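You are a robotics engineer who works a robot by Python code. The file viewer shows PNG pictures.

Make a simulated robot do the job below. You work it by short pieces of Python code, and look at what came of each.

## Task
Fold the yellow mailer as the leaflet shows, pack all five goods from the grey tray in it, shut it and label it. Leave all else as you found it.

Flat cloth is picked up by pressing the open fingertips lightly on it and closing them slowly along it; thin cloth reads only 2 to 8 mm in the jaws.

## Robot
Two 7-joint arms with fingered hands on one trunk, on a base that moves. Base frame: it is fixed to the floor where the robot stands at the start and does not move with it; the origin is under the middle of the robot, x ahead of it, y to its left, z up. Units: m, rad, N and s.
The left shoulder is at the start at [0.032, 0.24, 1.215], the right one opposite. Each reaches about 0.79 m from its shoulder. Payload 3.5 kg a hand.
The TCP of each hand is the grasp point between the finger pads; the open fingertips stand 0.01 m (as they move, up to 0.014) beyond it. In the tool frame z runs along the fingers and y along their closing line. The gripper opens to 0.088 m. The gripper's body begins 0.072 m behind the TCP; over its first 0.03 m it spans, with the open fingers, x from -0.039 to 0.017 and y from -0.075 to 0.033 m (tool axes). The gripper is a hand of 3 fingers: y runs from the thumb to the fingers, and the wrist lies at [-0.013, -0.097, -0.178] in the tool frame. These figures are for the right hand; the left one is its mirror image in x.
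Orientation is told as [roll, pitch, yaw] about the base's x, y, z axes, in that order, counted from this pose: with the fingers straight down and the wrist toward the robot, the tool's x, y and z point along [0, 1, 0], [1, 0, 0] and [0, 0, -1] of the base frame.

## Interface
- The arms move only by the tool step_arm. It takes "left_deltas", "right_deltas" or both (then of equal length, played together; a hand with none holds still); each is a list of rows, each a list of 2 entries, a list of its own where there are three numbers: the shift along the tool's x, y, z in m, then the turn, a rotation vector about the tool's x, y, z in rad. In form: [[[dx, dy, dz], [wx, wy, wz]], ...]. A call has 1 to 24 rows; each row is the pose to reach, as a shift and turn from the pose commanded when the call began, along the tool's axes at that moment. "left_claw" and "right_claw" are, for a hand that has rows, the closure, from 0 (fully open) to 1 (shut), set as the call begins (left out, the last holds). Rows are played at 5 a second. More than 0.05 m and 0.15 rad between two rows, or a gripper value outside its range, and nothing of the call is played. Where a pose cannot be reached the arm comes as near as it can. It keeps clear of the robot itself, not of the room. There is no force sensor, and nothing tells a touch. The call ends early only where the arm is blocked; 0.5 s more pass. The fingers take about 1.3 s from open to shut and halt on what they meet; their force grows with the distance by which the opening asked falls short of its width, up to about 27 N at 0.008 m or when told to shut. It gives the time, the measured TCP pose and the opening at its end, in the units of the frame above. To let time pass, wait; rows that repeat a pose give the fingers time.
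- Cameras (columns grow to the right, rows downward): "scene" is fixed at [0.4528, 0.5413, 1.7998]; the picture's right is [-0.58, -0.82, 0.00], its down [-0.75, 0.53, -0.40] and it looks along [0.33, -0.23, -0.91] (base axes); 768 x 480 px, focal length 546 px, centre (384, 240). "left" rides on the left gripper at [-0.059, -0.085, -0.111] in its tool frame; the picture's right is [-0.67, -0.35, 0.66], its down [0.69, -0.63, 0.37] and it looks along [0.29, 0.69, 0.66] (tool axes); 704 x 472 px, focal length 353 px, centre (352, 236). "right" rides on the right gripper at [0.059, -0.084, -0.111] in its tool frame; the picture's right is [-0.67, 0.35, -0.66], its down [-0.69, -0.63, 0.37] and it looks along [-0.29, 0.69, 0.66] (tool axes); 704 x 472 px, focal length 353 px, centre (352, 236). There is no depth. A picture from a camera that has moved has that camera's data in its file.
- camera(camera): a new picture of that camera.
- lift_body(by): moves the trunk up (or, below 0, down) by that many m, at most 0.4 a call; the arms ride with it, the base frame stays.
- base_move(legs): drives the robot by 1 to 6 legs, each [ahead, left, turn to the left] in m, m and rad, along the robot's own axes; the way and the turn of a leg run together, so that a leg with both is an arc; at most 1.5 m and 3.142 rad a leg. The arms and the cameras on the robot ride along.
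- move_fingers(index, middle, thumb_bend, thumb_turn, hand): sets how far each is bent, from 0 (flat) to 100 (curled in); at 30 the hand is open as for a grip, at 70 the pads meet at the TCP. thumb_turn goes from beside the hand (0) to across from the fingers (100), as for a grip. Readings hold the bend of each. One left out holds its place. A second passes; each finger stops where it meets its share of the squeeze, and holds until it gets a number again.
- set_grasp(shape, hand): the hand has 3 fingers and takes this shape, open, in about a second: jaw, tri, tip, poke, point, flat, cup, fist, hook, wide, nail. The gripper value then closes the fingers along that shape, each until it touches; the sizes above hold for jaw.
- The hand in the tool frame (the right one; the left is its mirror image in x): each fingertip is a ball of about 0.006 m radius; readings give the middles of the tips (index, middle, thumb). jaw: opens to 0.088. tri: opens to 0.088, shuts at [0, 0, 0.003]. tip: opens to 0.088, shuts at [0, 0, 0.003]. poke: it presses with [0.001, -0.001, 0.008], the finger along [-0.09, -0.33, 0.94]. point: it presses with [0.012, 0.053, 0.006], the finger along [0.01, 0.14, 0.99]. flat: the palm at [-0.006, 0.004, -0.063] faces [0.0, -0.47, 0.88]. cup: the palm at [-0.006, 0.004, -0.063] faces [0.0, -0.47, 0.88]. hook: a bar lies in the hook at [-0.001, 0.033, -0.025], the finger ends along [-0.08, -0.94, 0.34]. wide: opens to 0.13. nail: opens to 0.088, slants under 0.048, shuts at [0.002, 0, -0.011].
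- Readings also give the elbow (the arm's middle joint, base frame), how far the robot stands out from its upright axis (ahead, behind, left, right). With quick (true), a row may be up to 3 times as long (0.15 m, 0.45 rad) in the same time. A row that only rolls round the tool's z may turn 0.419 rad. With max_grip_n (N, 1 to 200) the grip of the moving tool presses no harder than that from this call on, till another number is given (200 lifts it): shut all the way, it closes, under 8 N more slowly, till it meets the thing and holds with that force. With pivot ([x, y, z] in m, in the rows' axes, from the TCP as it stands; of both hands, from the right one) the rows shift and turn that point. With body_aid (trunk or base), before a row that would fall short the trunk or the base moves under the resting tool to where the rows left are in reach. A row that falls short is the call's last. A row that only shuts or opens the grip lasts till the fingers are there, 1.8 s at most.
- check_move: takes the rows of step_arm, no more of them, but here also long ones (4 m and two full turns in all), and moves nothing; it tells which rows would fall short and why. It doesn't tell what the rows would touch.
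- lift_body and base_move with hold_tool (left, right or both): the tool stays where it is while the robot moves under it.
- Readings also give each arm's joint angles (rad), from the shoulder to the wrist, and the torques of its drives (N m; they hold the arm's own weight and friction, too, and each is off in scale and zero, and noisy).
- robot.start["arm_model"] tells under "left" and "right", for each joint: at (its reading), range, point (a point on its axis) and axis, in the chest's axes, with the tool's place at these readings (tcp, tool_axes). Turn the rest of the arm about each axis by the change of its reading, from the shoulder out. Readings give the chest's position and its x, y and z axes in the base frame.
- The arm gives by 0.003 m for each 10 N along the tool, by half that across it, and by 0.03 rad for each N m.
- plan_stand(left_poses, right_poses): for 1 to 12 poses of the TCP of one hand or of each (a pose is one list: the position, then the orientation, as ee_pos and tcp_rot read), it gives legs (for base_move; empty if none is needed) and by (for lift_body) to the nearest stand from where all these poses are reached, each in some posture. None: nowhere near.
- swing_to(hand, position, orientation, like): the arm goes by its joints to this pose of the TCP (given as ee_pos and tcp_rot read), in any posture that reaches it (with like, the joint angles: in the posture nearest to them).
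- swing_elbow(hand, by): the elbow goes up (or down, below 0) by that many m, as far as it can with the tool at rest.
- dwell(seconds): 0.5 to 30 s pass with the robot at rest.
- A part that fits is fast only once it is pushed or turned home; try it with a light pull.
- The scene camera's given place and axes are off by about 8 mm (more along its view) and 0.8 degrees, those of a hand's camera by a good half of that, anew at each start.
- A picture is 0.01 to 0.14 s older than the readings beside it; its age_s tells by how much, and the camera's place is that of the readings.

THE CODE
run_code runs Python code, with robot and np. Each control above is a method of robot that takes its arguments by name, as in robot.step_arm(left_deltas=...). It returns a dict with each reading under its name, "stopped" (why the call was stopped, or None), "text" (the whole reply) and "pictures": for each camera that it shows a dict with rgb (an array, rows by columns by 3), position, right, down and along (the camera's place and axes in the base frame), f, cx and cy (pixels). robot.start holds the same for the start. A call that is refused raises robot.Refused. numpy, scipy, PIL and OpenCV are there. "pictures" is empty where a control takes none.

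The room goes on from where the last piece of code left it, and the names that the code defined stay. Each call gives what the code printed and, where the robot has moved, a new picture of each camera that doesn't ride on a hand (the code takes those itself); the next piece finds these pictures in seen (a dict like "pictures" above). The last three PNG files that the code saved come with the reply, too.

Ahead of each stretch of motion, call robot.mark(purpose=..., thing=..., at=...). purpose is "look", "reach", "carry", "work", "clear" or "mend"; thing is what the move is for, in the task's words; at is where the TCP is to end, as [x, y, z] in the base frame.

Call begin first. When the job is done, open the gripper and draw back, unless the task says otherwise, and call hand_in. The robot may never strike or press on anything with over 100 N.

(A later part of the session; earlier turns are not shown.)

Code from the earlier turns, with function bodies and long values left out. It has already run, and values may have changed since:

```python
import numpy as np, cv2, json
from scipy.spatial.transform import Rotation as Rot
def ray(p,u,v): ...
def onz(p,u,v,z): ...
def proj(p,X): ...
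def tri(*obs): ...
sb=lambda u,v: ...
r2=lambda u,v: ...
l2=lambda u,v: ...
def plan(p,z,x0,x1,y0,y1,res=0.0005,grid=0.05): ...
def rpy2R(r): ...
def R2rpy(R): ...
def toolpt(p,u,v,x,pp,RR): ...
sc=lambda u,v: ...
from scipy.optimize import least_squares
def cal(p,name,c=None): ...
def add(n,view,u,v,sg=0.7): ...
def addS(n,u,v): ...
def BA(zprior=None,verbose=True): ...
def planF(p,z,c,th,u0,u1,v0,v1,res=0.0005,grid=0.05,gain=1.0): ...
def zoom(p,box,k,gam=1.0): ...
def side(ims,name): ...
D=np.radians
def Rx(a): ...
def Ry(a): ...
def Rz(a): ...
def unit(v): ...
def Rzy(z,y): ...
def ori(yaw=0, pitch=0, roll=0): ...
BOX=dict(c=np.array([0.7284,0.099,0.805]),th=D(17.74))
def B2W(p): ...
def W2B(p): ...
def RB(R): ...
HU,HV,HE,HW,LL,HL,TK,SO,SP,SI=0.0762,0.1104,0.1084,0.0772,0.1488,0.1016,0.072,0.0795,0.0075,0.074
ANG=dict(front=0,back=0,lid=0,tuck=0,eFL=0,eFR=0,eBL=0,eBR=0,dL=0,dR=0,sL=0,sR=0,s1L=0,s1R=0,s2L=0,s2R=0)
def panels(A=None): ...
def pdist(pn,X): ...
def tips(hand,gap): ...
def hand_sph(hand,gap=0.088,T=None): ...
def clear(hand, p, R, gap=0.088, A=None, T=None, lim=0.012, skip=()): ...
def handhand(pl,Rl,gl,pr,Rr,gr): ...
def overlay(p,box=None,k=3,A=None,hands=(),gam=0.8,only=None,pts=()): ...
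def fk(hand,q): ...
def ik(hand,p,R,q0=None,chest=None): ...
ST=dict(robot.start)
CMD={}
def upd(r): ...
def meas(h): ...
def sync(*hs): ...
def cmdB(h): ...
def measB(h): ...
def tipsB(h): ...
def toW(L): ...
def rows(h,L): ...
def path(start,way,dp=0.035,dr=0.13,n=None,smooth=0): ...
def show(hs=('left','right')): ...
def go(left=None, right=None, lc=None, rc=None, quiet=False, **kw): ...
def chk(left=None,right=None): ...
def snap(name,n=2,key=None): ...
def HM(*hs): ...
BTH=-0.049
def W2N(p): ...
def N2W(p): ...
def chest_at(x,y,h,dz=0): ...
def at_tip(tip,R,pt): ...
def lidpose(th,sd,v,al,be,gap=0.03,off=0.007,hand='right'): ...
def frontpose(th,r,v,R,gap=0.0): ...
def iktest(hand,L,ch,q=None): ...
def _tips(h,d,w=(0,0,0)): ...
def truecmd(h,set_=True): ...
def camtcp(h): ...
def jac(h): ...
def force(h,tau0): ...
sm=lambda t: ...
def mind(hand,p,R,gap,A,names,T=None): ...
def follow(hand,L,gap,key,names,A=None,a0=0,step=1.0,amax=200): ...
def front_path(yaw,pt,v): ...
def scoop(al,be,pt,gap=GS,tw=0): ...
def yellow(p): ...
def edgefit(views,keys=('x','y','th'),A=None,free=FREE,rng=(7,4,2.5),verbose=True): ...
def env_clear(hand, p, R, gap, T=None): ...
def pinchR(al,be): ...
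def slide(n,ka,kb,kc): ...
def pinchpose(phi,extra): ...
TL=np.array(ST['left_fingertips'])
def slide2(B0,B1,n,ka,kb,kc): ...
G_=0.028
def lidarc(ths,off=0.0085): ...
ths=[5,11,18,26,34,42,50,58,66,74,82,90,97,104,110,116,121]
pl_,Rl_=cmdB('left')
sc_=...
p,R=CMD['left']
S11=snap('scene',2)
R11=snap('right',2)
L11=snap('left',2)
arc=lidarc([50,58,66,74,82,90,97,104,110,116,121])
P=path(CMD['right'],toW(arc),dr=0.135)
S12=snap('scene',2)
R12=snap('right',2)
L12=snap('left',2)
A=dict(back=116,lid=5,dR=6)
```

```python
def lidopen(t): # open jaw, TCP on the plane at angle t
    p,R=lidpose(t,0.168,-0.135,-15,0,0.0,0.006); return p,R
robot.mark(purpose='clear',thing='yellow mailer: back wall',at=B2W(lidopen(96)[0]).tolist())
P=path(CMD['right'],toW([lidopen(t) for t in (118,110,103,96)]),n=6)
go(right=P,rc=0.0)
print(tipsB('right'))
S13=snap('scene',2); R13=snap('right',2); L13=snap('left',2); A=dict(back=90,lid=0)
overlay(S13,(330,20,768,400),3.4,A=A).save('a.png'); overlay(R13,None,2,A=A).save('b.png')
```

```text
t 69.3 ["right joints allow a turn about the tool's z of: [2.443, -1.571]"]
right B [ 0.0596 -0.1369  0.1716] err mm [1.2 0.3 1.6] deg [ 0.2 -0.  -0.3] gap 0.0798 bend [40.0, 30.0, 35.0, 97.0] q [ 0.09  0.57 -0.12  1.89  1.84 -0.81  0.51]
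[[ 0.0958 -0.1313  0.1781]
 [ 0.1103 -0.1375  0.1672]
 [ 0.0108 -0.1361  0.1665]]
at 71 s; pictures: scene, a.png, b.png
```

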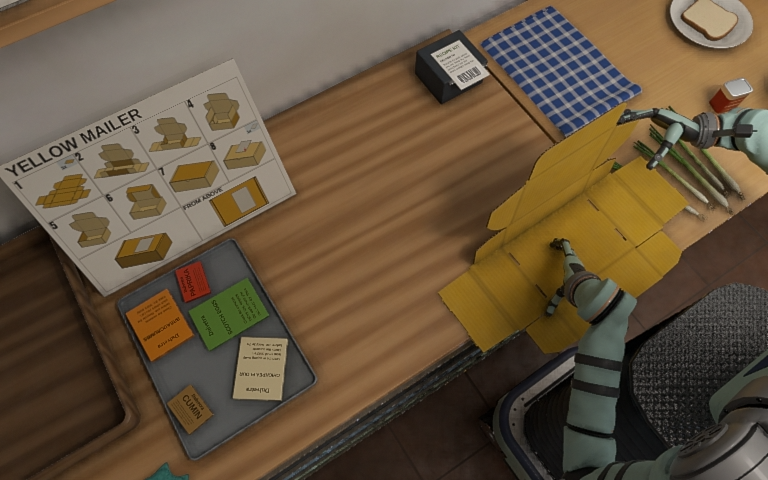

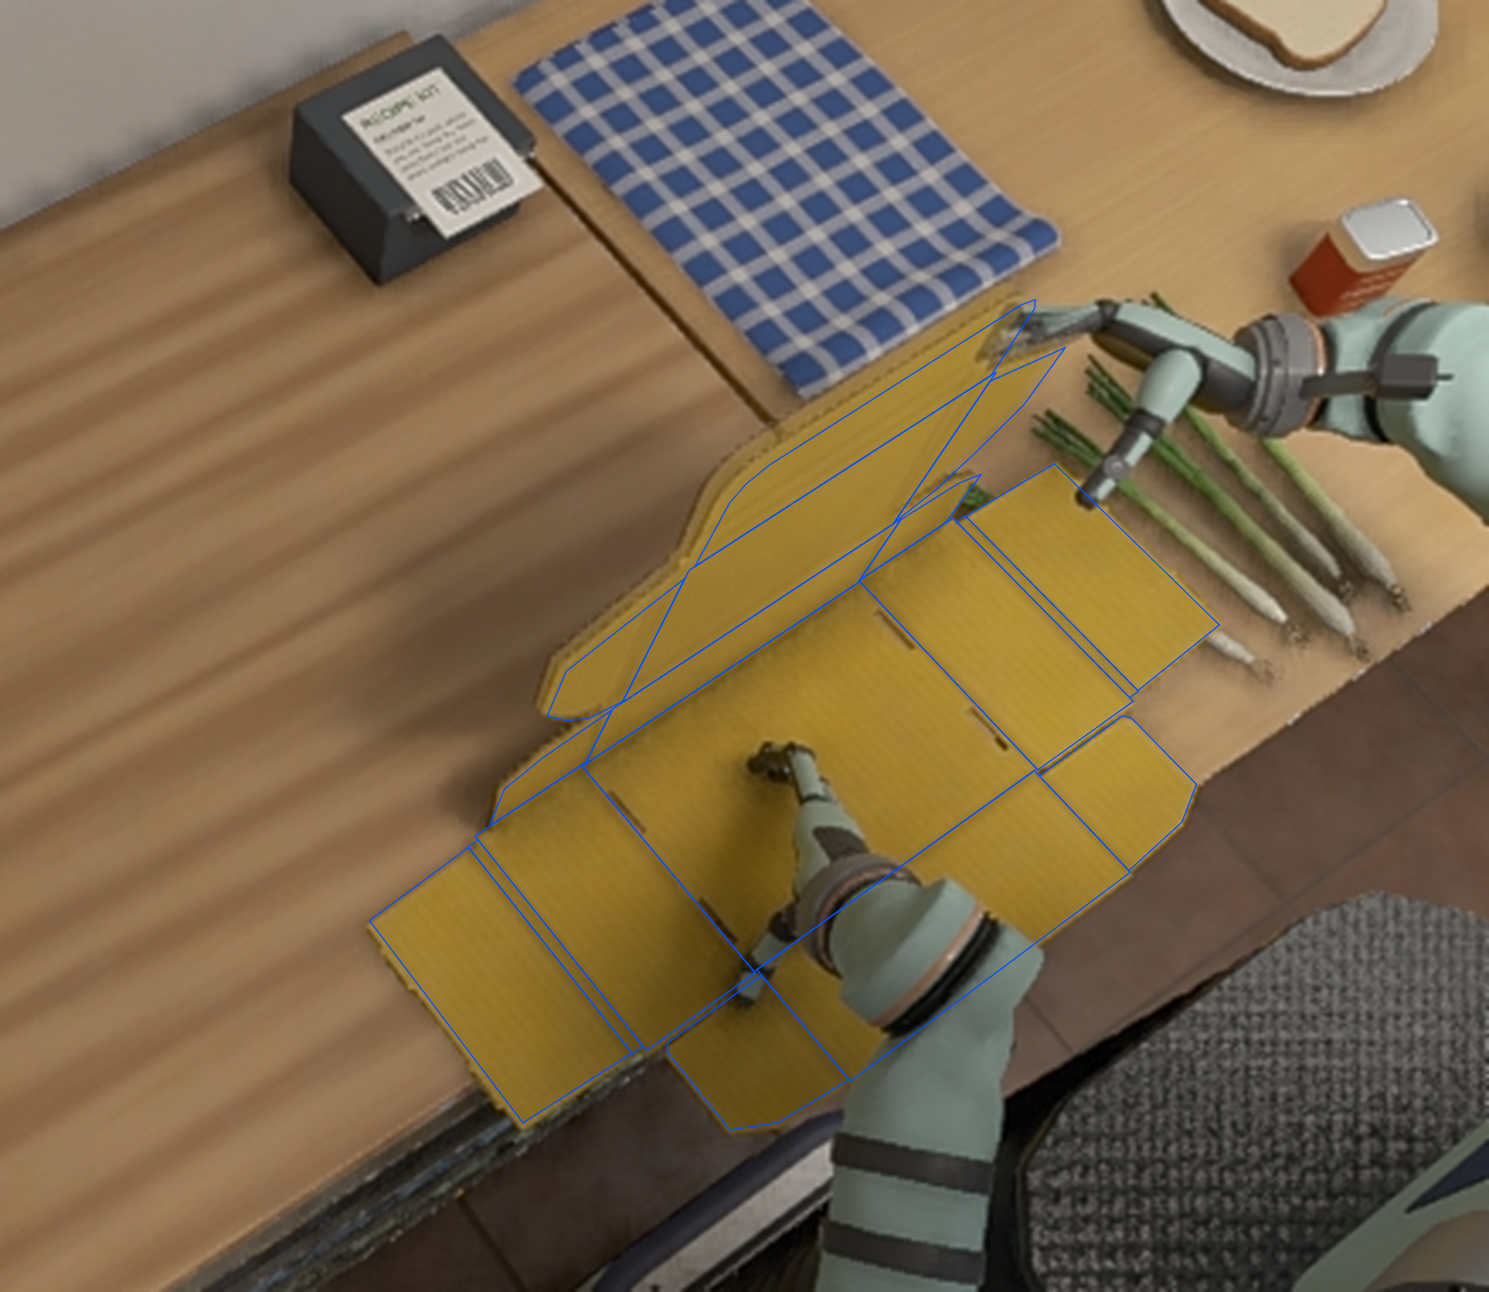

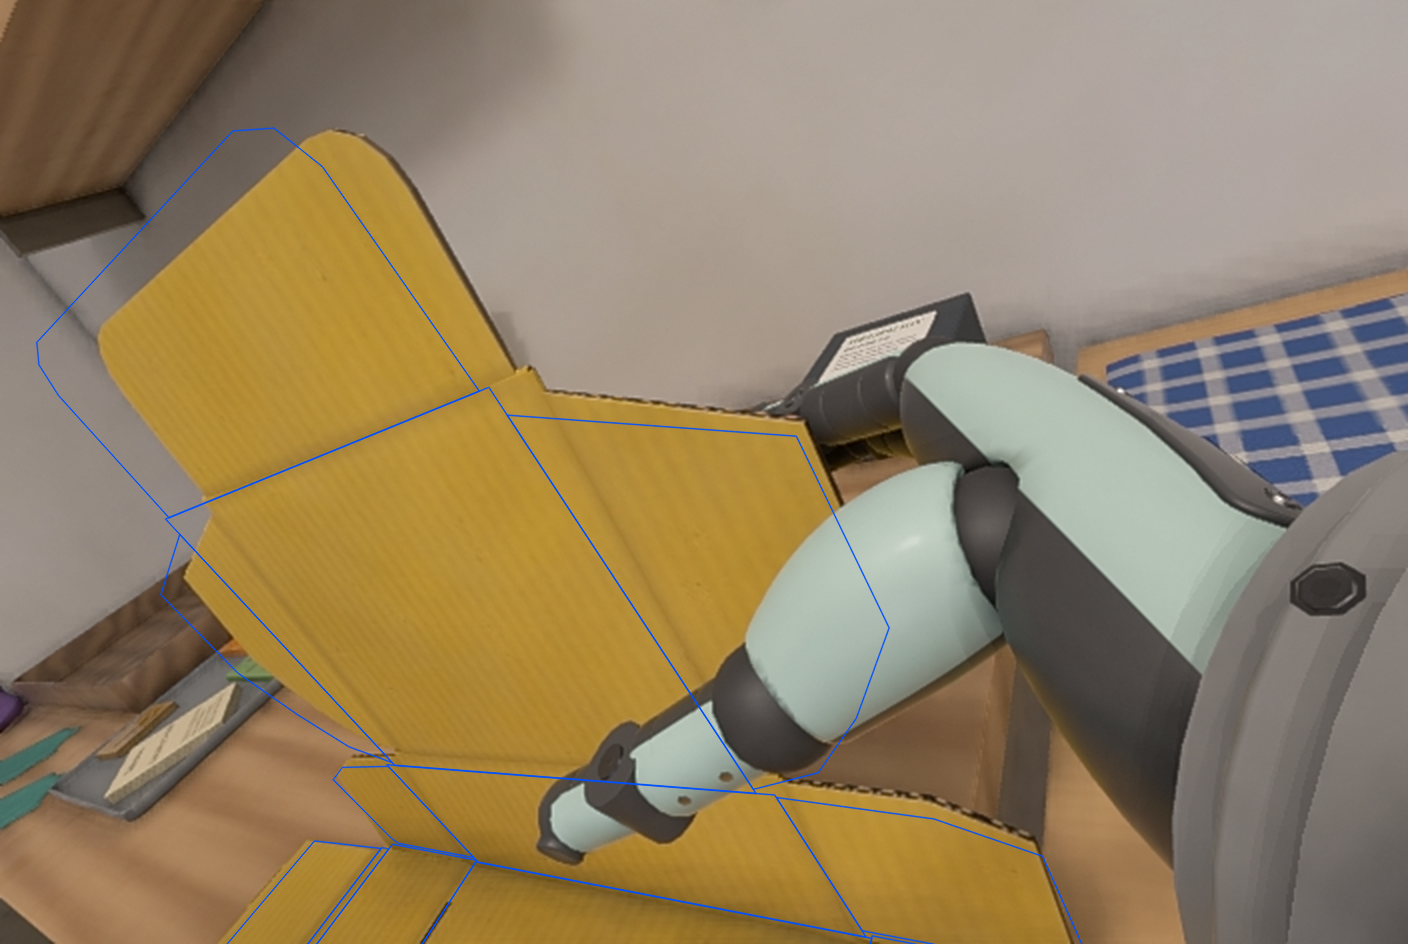

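```python
lib3=r'''
UP={'tuck':[0,3,6],'dL':[0,1,2,3,4],'dR':[0,1,2,3,4],'eBL':[2,3,4],'eBR':[2,3,4]}
def ptfit(obs,keys,A=None,pose=False):
    # obs: (view,panel,(x,y),(u,v))
    A=dict(ANG,**(A or {}))
    def f(x):
        a=dict(A,**dict(zip(keys,x))); PN=panels(a); r=[]
        for vw,pn,xy,uv in obs:
            q=PN[pn]; X=q['o']+q['d']*xy[0]+q['e']*xy[1]
            if pose: X=Rz(D(x[-1]))@X+[x[-3]*1e-3,x[-2]*1e-3,0]
            r+=list(proj(vw,B2W(X))-uv)
        return np.r_[r,(x[:len(keys)]-[A[k] for k in keys])*0.02,x[len(keys):]*0.1]
    r=least_squares(f,[A[k] for k in keys]+[0,0,0]*pose,loss='soft_l1')
    print(dict(zip(list(keys)+['du','dv','dth'],np.round(r.x,1).tolist())),'res',np.round(r.fun[:2*len(obs)],1))
    return dict(A,**dict(zip(keys,r.x)))
def ray2B(p,u,v,axis,val):
    o,d=ray(p,u,v); o=W2B(o); d=d@Rz(BOX['th']); return o+d*(val-o[axis])/d[axis]
'''
open('lib3.py','w').write(lib3); exec(lib3)
S13=snap('scene',2); R13=snap('right',2); L13=snap('left',2)
print(robot.check_move(right_deltas=[[[0,0,0],[0,0,0]]])['text'])
A=dict(back=82,lid=0)
overlay(S13,(460,60,740,300),5,A=A).save('a.png'); overlay(R13,None,2,A=A).save('b.png'); overlay(L13,None,2,A=A).save('c.png')
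```

```text
every row is in reach
right fingertips at the last pose, as now bent (base frame): [[0.695, -0.146, 0.984], [0.693, -0.148, 0.969], [0.593, -0.145, 0.968]]
at 71 s; pictures: scene, a.png, b.png, c.png
```

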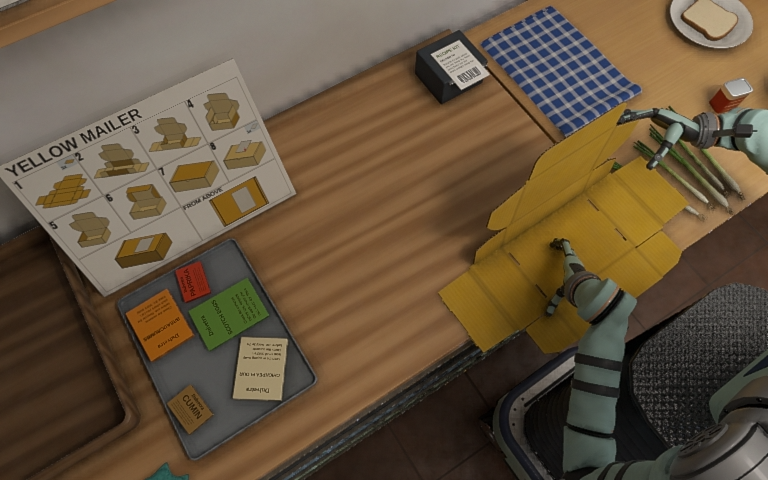

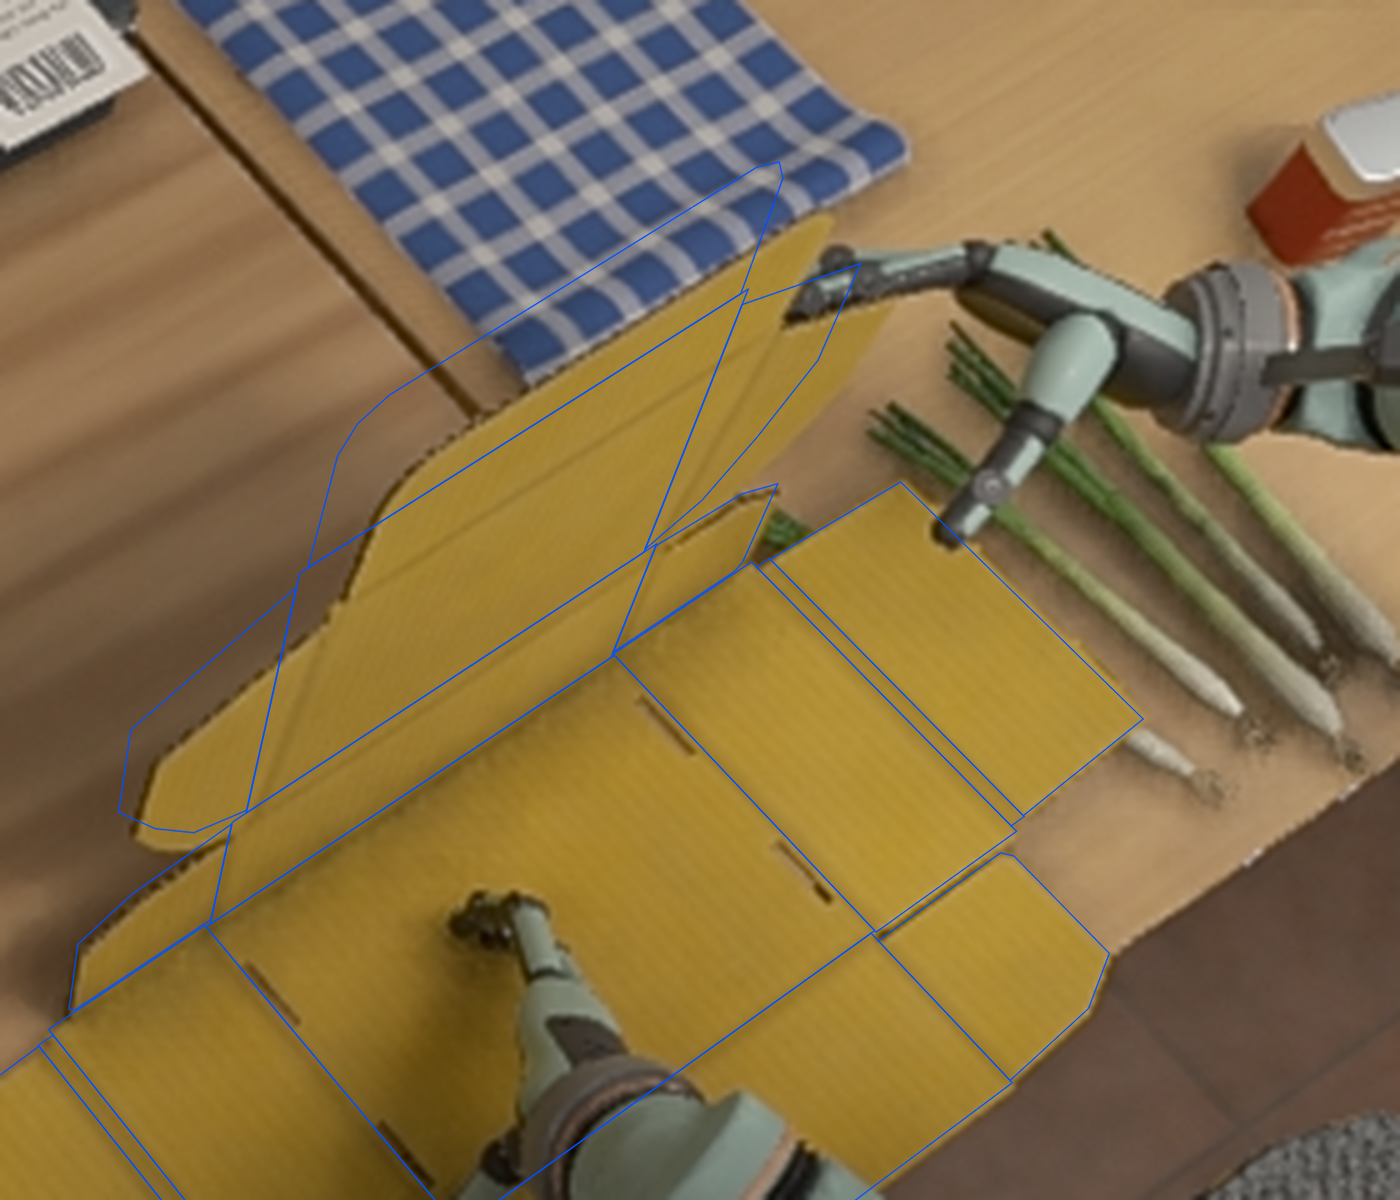

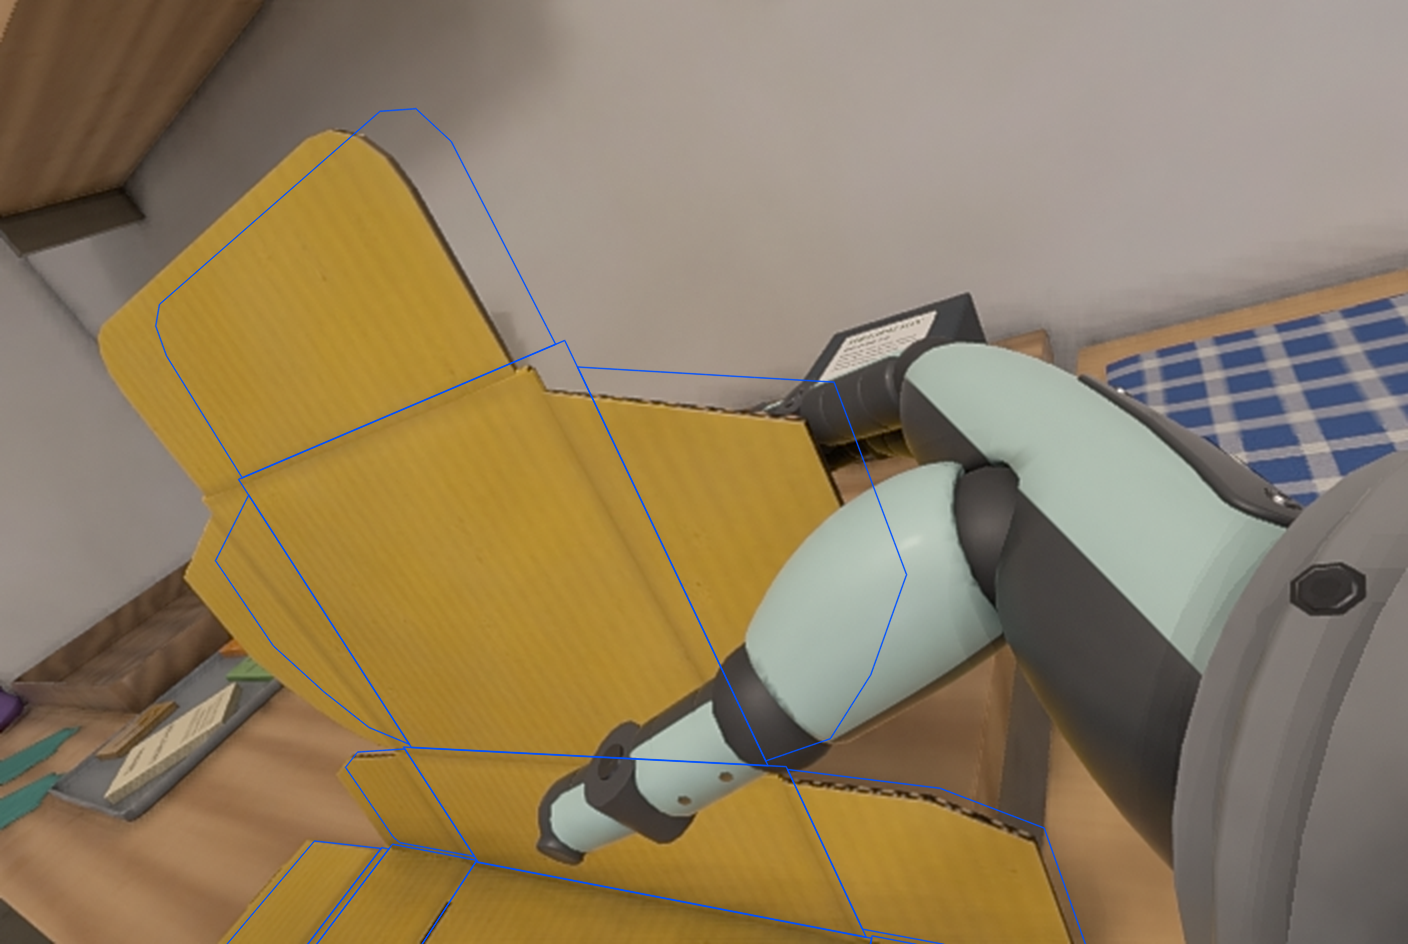

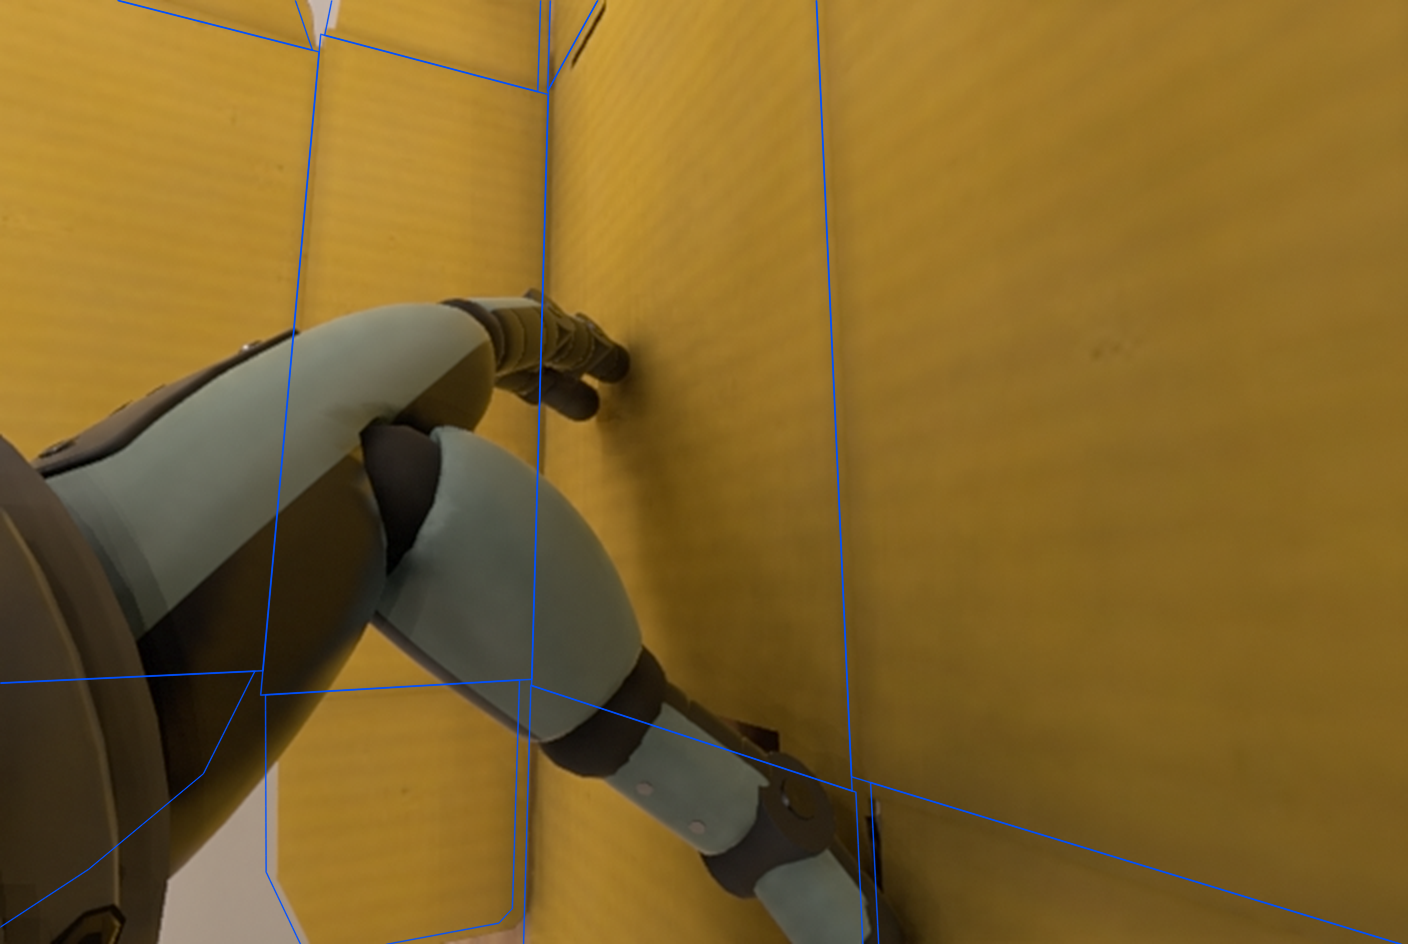

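```python
_p0=panels
HD=0.0016
def panels(A=None,surf=None):
    P=_p0(A)
    for q in P.values():
        sh=np.array([0,0,-HD])+q['n']*(HD if surf is None else surf); q['o']=q['o']+sh; q['pts']=q['pts']+sh
    return P
ANG.update(back=85,lid=1.5,dR=2)
TO=tips('right',0.088)[:2].mean(0)
def fpose(th,r,v,R,T=TO,off=0.0085):
    t=D(th); d=np.array([-np.cos(t),0,np.sin(t)]); n=np.array([np.sin(t),0,np.cos(t)])
    return at_tip(T,R,np.array([-HU,v,-HD])+d*r-n*(off-HD))
def front_path(yaw,pt,v,top=121):
    RF=ori(yaw,pt)
    K=[at_tip(TO,RF,[-0.172,v-0.012,0.04]),at_tip(TO,RF,[-0.168,v-0.01,-0.005]),at_tip(TO,RF,[-0.157,v-0.005,-0.019]),at_tip(TO,RF,[-0.144,v,-0.018])]
    K+=[fpose(t,r_,v,ori(np.interp(t,[0,60,125],[yaw,yaw-8,yaw-20]),np.interp(t,[0,40,125],[pt,pt+4,-12]))) for t,r_ in ((2,.063),(14,.061),(28,.06),(42,.059),(56,.058),(70,.058),(84,.058),(97,.058),(108,.058),(116,.058),(top,.058))]
    return K
for yaw,pt,v in ((45,-42,-0.06),(52,-42,-0.05),(55,-38,-0.05),(50,-45,-0.075)):
    K=front_path(yaw,pt,v)
    way=[(np.array([0.05,-0.2,0.17]),cmdB('right')[1]),(np.array([-0.12,-0.17,0.13]),ori(55,-20,30))]
    print(yaw,pt,v,chk(right=toW(way+K)).split('\n')[0][:130])
    print([(a,b and b[1]) for a,b in follow('right',K,0.088,'front',('front','eFR'))],[env_clear('right',*f,0.088) for f in toW(K)][::3])
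for yaw,pt,roll,u,v in ((-75,2,0,0.022,0.0),(-85,2,0,0.02,0.0),(-85,2,8,0.025,0.0),(-80,0,5,0.03,0.0)):
    R=ori(yaw,pt,roll); p=np.array([u,v,0.006])-R@TL[0]
    print(yaw,(p+TL@R.T).round(3).tolist(),clear('left',p,R,T=TL,A=dict(front=124),lim=0.03,skip=('base',)),min(handhand(p,R,0.13,a,b,0.088)[2] for a,b in K))
```

```text
45 -42 -0.06 right hand would fall short: row 4, 5, 16 (row 4: the arm would meet the robot's body; short by 0.024 m and 0.0 rad; another postu
[(0, None), (0, None), (0, None), (13.0, 'mid'), (22.0, 'mid'), (30.0, 'mid'), (39.0, 'mid'), (49.0, 'mid'), (61.0, 'mid'), (73.0, 'midT'), (87.0, 'midT'), (100.0, 'midT'), (110.0, 'midT'), (118.0, 'midT'), (123.0, 'midT')] [{}, {}, {}, {}, {}]
52 -42 -0.05 right hand would fall short: row 4 (row 4: the arm would meet the robot's body; short by 0.007 m and 0.0 rad; another posture of t
[(0, None), (0, None), (1.0, 'mid'), (14.0, 'mid'), (23.0, 'mid'), (33.0, 'mid'), (41.0, 'mid'), (51.0, 'mid'), (62.0, 'mid'), (74.0, 'midT'), (88.0, 'midT'), (100.0, 'midT'), (111.0, 'midT'), (119.0, 'midT'), (123.0, 'midT')] [{}, {}, {}, {}, {}]
55 -38 -0.05 every row is in reach
[(0, None), (0, None), (4.0, 'mid'), (16.0, 'mid'), (25.0, 'mid'), (35.0, 'mid'), (43.0, 'mid'), (53.0, 'mid'), (63.0, 'mid'), (74.0, 'mid'), (88.0, 'midT'), (101.0, 'midT'), (111.0, 'midT'), (119.0, 'midT'), (124.0, 'midT')] [{}, {}, {}, {}, {}]
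50 -45 -0.075 right hand would fall short: row 4, 5 (row 4: the arm would meet the robot's body; short by 0.016 m and 0.0 rad; another posture o
[(0, None), (0, None), (0, None), (12.0, 'mid'), (22.0, 'mid'), (31.0, 'mid'), (40.0, 'mid'), (49.0, 'mid'), (61.0, 'mid'), (73.0, 'midT'), (87.0, 'midT'), (100.0, 'midT'), (111.0, 'midT'), (118.0, 'midT'), (123.0, 'midT')] [{}, {}, {}, {}, {}]
-75 [[0.022, 0.0, 0.006], [0.036, 0.005, 0.004], [-0.009, 0.137, 0.013]] {'front': ('thb', 16), 'eFL': ('thb', 19), 'sL': ('thuT', 7)} 99
-85 [[0.02, 0.0, 0.006], [0.034, 0.003, 0.004], [0.013, 0.14, 0.013]] {'lid': ('flange', 26), 'dL': ('wrist', 15), 'sL': ('thuT', 7)} 99
-85 [[0.025, 0.0, 0.006], [0.04, 0.003, 0.006], [0.017, 0.14, 0.014]] {'front': ('thb', 30), 'back': ('midT', 30), 'sL': ('thuT', 8)} 100
-80 [[0.03, 0.0, 0.006], [0.044, 0.004, 0.006], [0.01, 0.139, 0.009]] {'front': ('thb', 29), 'back': ('midT', 25), 'sL': ('thuT', 3)} 104
at 71 s; pictures: scene
```

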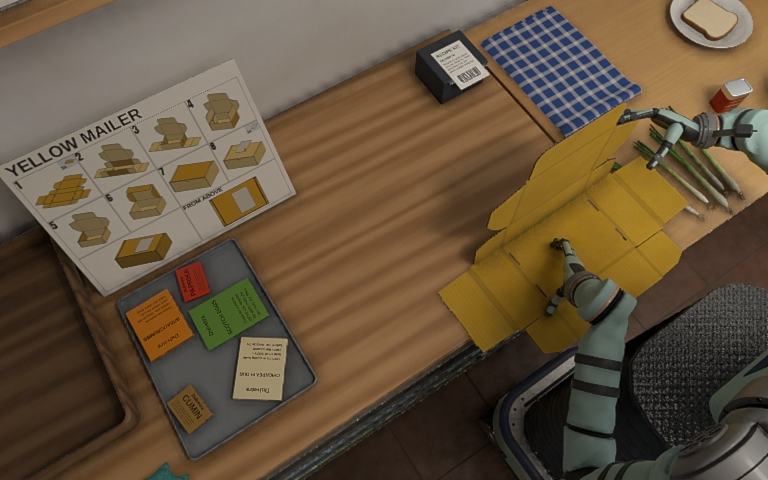

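```python
def front_path(yaw,pt,v,top=121):
    RF=ori(yaw,pt)
    K=[at_tip(TO,RF,[-0.172,v-0.012,0.04]),at_tip(TO,RF,[-0.169,v-0.01,0.0]),at_tip(TO,RF,[-0.163,v-0.005,-0.026]),at_tip(TO,RF,[-0.150,v,-0.029]),at_tip(TO,RF,[-0.144,v,-0.016])]
    K+=[fpose(t,r_,v,ori(np.interp(t,[0,60,125],[yaw,yaw-6,yaw-18]),np.interp(t,[0,40,125],[pt,pt+3,-12]))) for t,r_ in ((5,.064),(16,.062),(29,.06),(42,.059),(56,.058),(70,.058),(84,.058),(97,.058),(108,.058),(115,.058),(top,.058))]
    return K
K=front_path(56,-39,-0.048,120)
print([(a,b and b[1]) for a,b in follow('right',K,0.088,'front',('front','eFR'))])
pb,Rb=cmdB('right')
way=[(pb+[0.004,-0.045,0.0],Rb),(np.array([0.0,-0.215,0.16]),Rzy([0.3,0.85,-0.45],[0.9,0,0.45])),(np.array([-0.13,-0.16,0.09]),ori(58,-30,8)),K[0]]
Rp=path(CMD['right'],toW(way[:1]),n=2)+path(toW(way[:1])[0],toW(way[1:]),dp=0.04,dr=0.135,smooth=1)
print([clear('right',W2B(p),Rz(-BOX['th'])@R,0.088) for p,R in Rp])
RL2=ori(-82,2,6); pL2=np.array([0.024,0.015,-0.001])-RL2@TL[0]
l0=(CMD['left'][0]+[0,0,0.02],CMD['left'][1])
Lq=[l0]+path(l0,toW([(pL2+[0,0,0.02],RL2)]),dr=0.1)+toW([(pL2+[0,0,z],RL2) for z in (0.008,0.002,0)])
print(len(Lq),len(Rp),chk(left=Lq).split('\n')[0],chk(right=Rp+toW(K[1:])).split('\n')[0])
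robot.mark(purpose='reach',thing='yellow mailer: front wall',at=B2W(K[3][0]).tolist())
go(Lq,Rp); print(ST['left_joint torques'])
S14=snap('scene',2); R14=snap('right',2); L14=snap('left',2)
overlay(S14,(420,60,768,400),4).save('a.png'); overlay(R14,None,2).save('b.png'); overlay(L14,None,2).save('c.png')
```

```text
[(0, None), (0, None), (0, None), (6.0, 'mid'), (17.0, 'mid'), (27.0, 'mid'), (36.0, 'mid'), (44.0, 'mid'), (53.0, 'mid'), (63.0, 'mid'), (74.0, 'mid'), (88.0, 'midT'), (101.0, 'midT'), (111.0, 'midT'), (118.0, 'midT'), (123.0, 'midT')]
[{'dR': ('idx', 10)}, {}, {}, {}, {}, {}, {}, {}, {}, {}, {}, {}, {}, {}, {}, {}]
11 16 every row is in reach right hand would fall short: row 14 (row 14: the arm would meet the robot's body; short by 0.017 m and 0.0 rad; another posture of the arm reaches the last pose; with body_aid the robot looks for a place from which the rows are in reach)
t 75.1 ["left joints allow a turn about the tool's z of: [4.014, -1.396]", "right joints allow a turn about the tool's z of: [0.873, -5.585]"]
left B [ 0.0194  0.0866 -0.0065] err mm [-1.1  0.7  2. ] deg [-1.1 -0.4 -0.3] gap 0.1297 bend [13.0, 15.0, 0.0, 100.0] q [ 0.4   0.41 -0.58  1.71  1.28 -1.42 -0.38]
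right B [-0.1941 -0.0951  0.0101] err mm [ 2.5 -2.6 -0.8] deg [-0.   0.2  0.1] gap 0.0816 bend [30.0, 30.0, 35.0, 97.0] q [-0.7   0.22 -0.16  2.11  1.87 -1.06 -1.4 ]
[6.38, 2.22, 1.09, 1.55, -0.55, -0.56, 0.0]
at 80 s; pictures: scene, a.png, b.png, c.png
```

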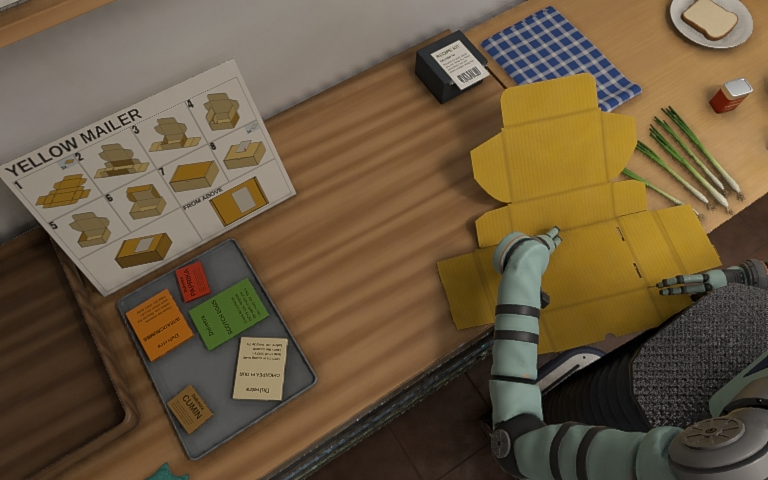

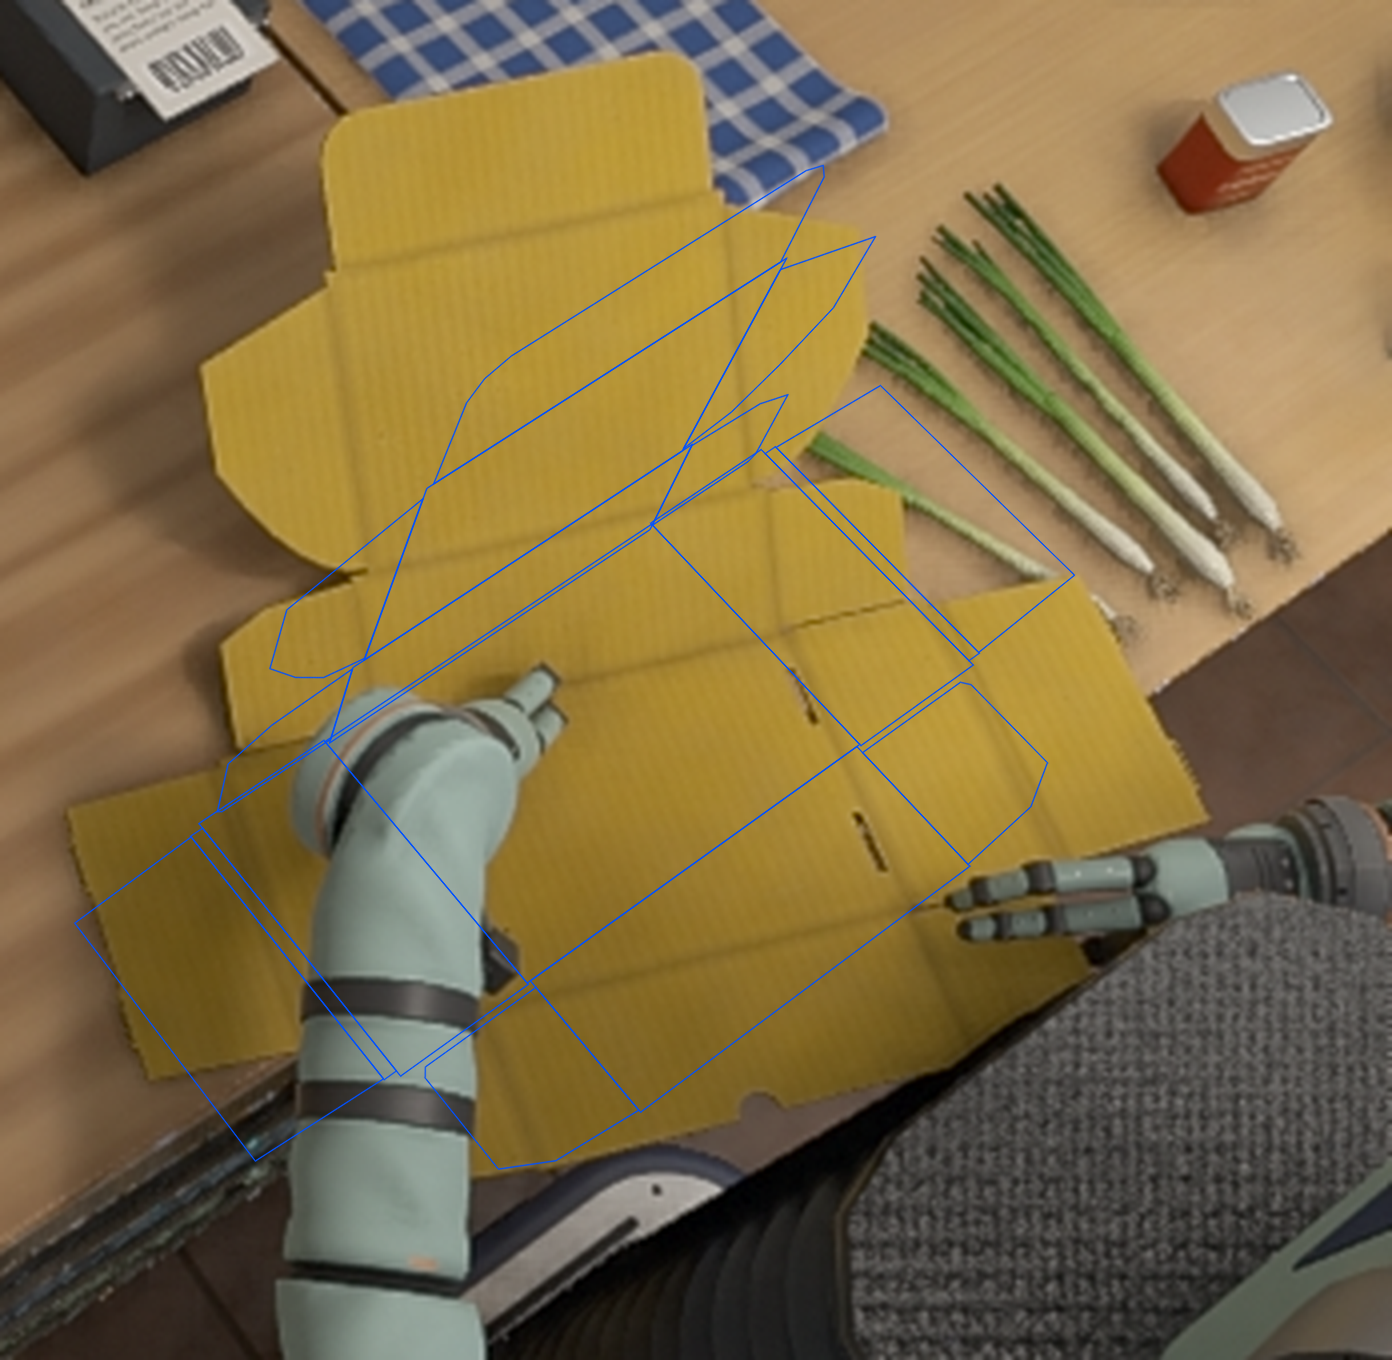

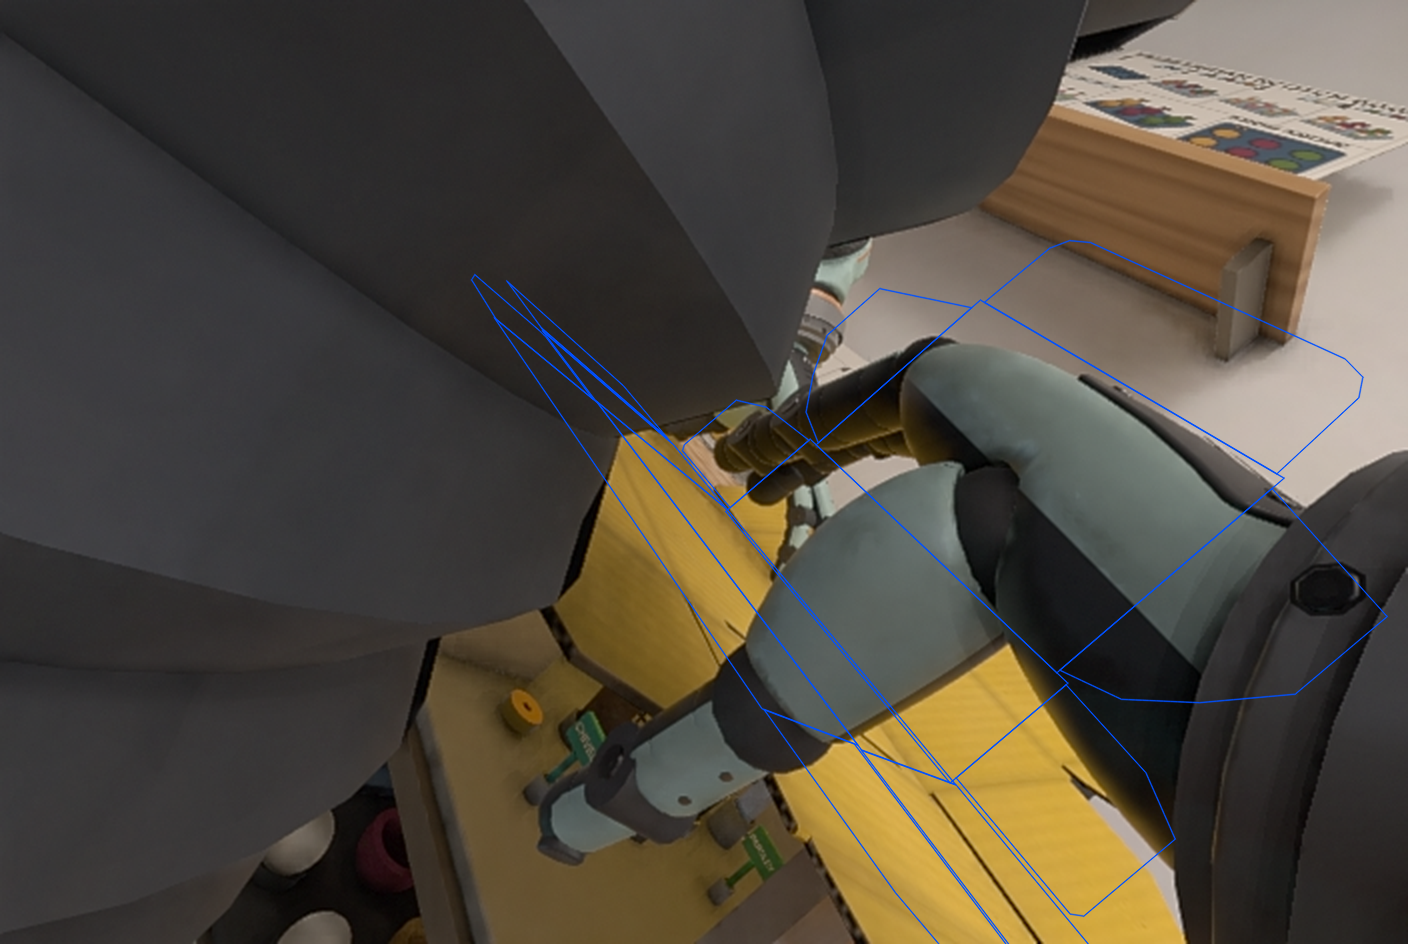

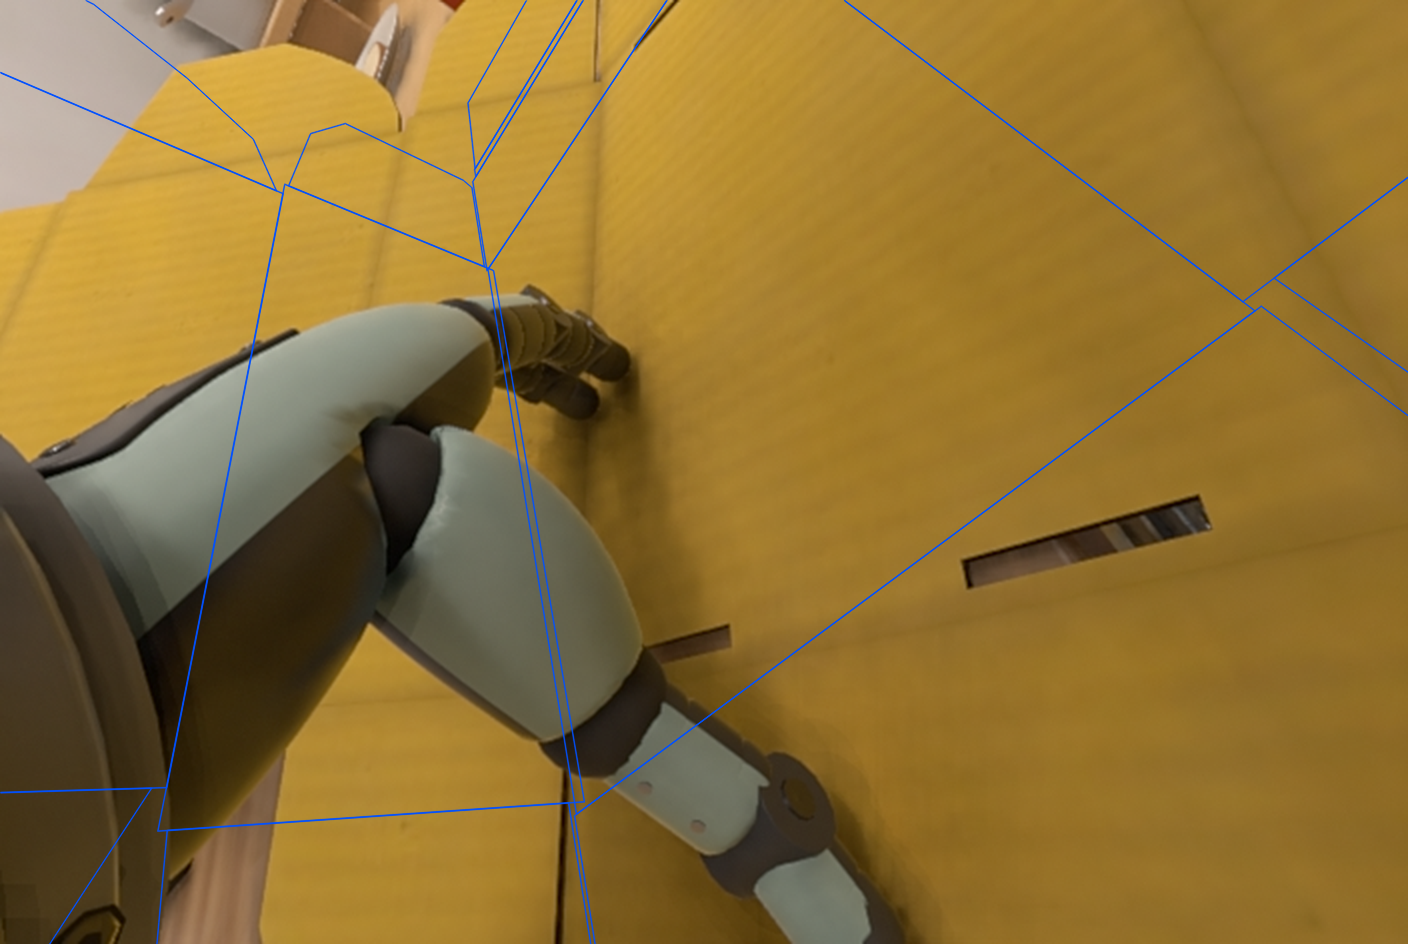

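```python
S=S14; sp=lambda u,v:(420+u/4,60+v/4)
a=onz(S,*sp(803,696),0.8034); b=onz(S,*sp(871,841),0.8034); e=onz(S,*sp(69,809),0.8034); f_=onz(S,*sp(148,1079),0.8034)
th=np.arctan2(*(e-f_+a-b)[[1,0]]); BOX.update(th=th,c=(a+b)/2+Rz(th)@[0,0.1062,0]); print(BOX,np.degrees(th))
obs=[(S,'s2L',(SI,.070),sp(69,809)),(S,'s2L',(SI,-.070),sp(148,1079)),(S,'s2R',(SI,.070),sp(1079,578)),(S,'s2R',(SI,-.070),sp(1208,819)),(S,'base',(.0405,-.1062),sp(803,696)),(S,'base',(-.0405,-.1062),sp(871,841)),
 (S,'lid',(LL,HL),sp(326,273)),(S,'lid',(LL,-HL),sp(723,192)),(S,'dL',(.068,.117),sp(201,367)),(S,'dL',(.068,.065),sp(216,470)),(S,'eBL',(.0725,.06),sp(220,648)),(S,'eBR',(.0725,.06),sp(902,491)),(S,'lid',(0,HL),sp(368,572)),
 (L14,'base',(-.0405,.1062),(540,270.5)),(L14,'lid',(0,-HL),(200,66))]
A=ptfit(obs,['back','lid','dL','sR'],dict(back=45,lid=0),pose=True)
```

```text
{'c': array([ 0.5466, -0.    ,  0.8034]), 'th': np.float64(-0.3871090199436221)} -22.17971305421516
{'back': 36.7, 'lid': 0.3, 'dL': -4.6, 'sR': 1.1, 'du': -1.1, 'dv': 0.7, 'dth': 0.4} res [ 0.2  0.4  1.2  0.2 -0.6 -0.9 -0.1 -0.  -0.2  0.2 -0.3  0.2  0.4  1.  -0.2  0.6 -0.5  1.  -0.1  1.6  0.5 -0.6 -0.8  0.3  0.4  1.4 -0.7  0.2  2.7
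 -0.7]
at 80 s; pictures: none, as the robot has not moved
```

```python
BOX.update(c=B2W([-0.0011,0.0007,0]),th=BOX['th']+D(0.4)); ANG.update(back=37,lid=0,dR=0); BOX5=dict(BOX)
print(W2N(BOX['c']),np.degrees(BOX['th']-BTH))
truecmd('right'); truecmd('left')
print('L',tipsB('left'),'R',tipsB('right')); pb,Rb=cmdB('right'); print(Rb, clear('right',pb,Rb,0.088,lim=0.03),clear('left',*cmdB('left'),T=TL,lim=0.03))
S14=snap('scene',2);R14=snap('right',2)
overlay(S14,(420,60,768,400),4,hands=HM('right')).save('a.png'); overlay(R14,None,2).save('b.png')
```

```text
[0.0045 0.1394 0.0018] -18.972219858074126
right cmd fix mm [ 0.2 -0.  -0.1] deg [-0.    0.01 -0.  ]
left cmd fix mm [-0.1  1.  -0.3] deg [0.1  0.04 0.04]
L [[ 0.0566  0.0279  0.0041]
 [ 0.0714  0.0343  0.0054]
 [-0.0048  0.156   0.0077]] R [[-0.1023 -0.1103  0.0385]
 [-0.0881 -0.1133  0.0398]
 [-0.1158 -0.187  -0.0211]]
[[-0.9721  0.1826  0.1476]
 [ 0.2347  0.7555  0.6116]
 [ 0.0002  0.6292 -0.7773]] {'eFR': ('thu', 3)} {'base': ('idxT', -5), 'back': ('midT', -2), 'sL': ('thuT', 1), 's1L': ('thuT', 29)}
at 90 s; pictures: scene, a.png, b.png
```

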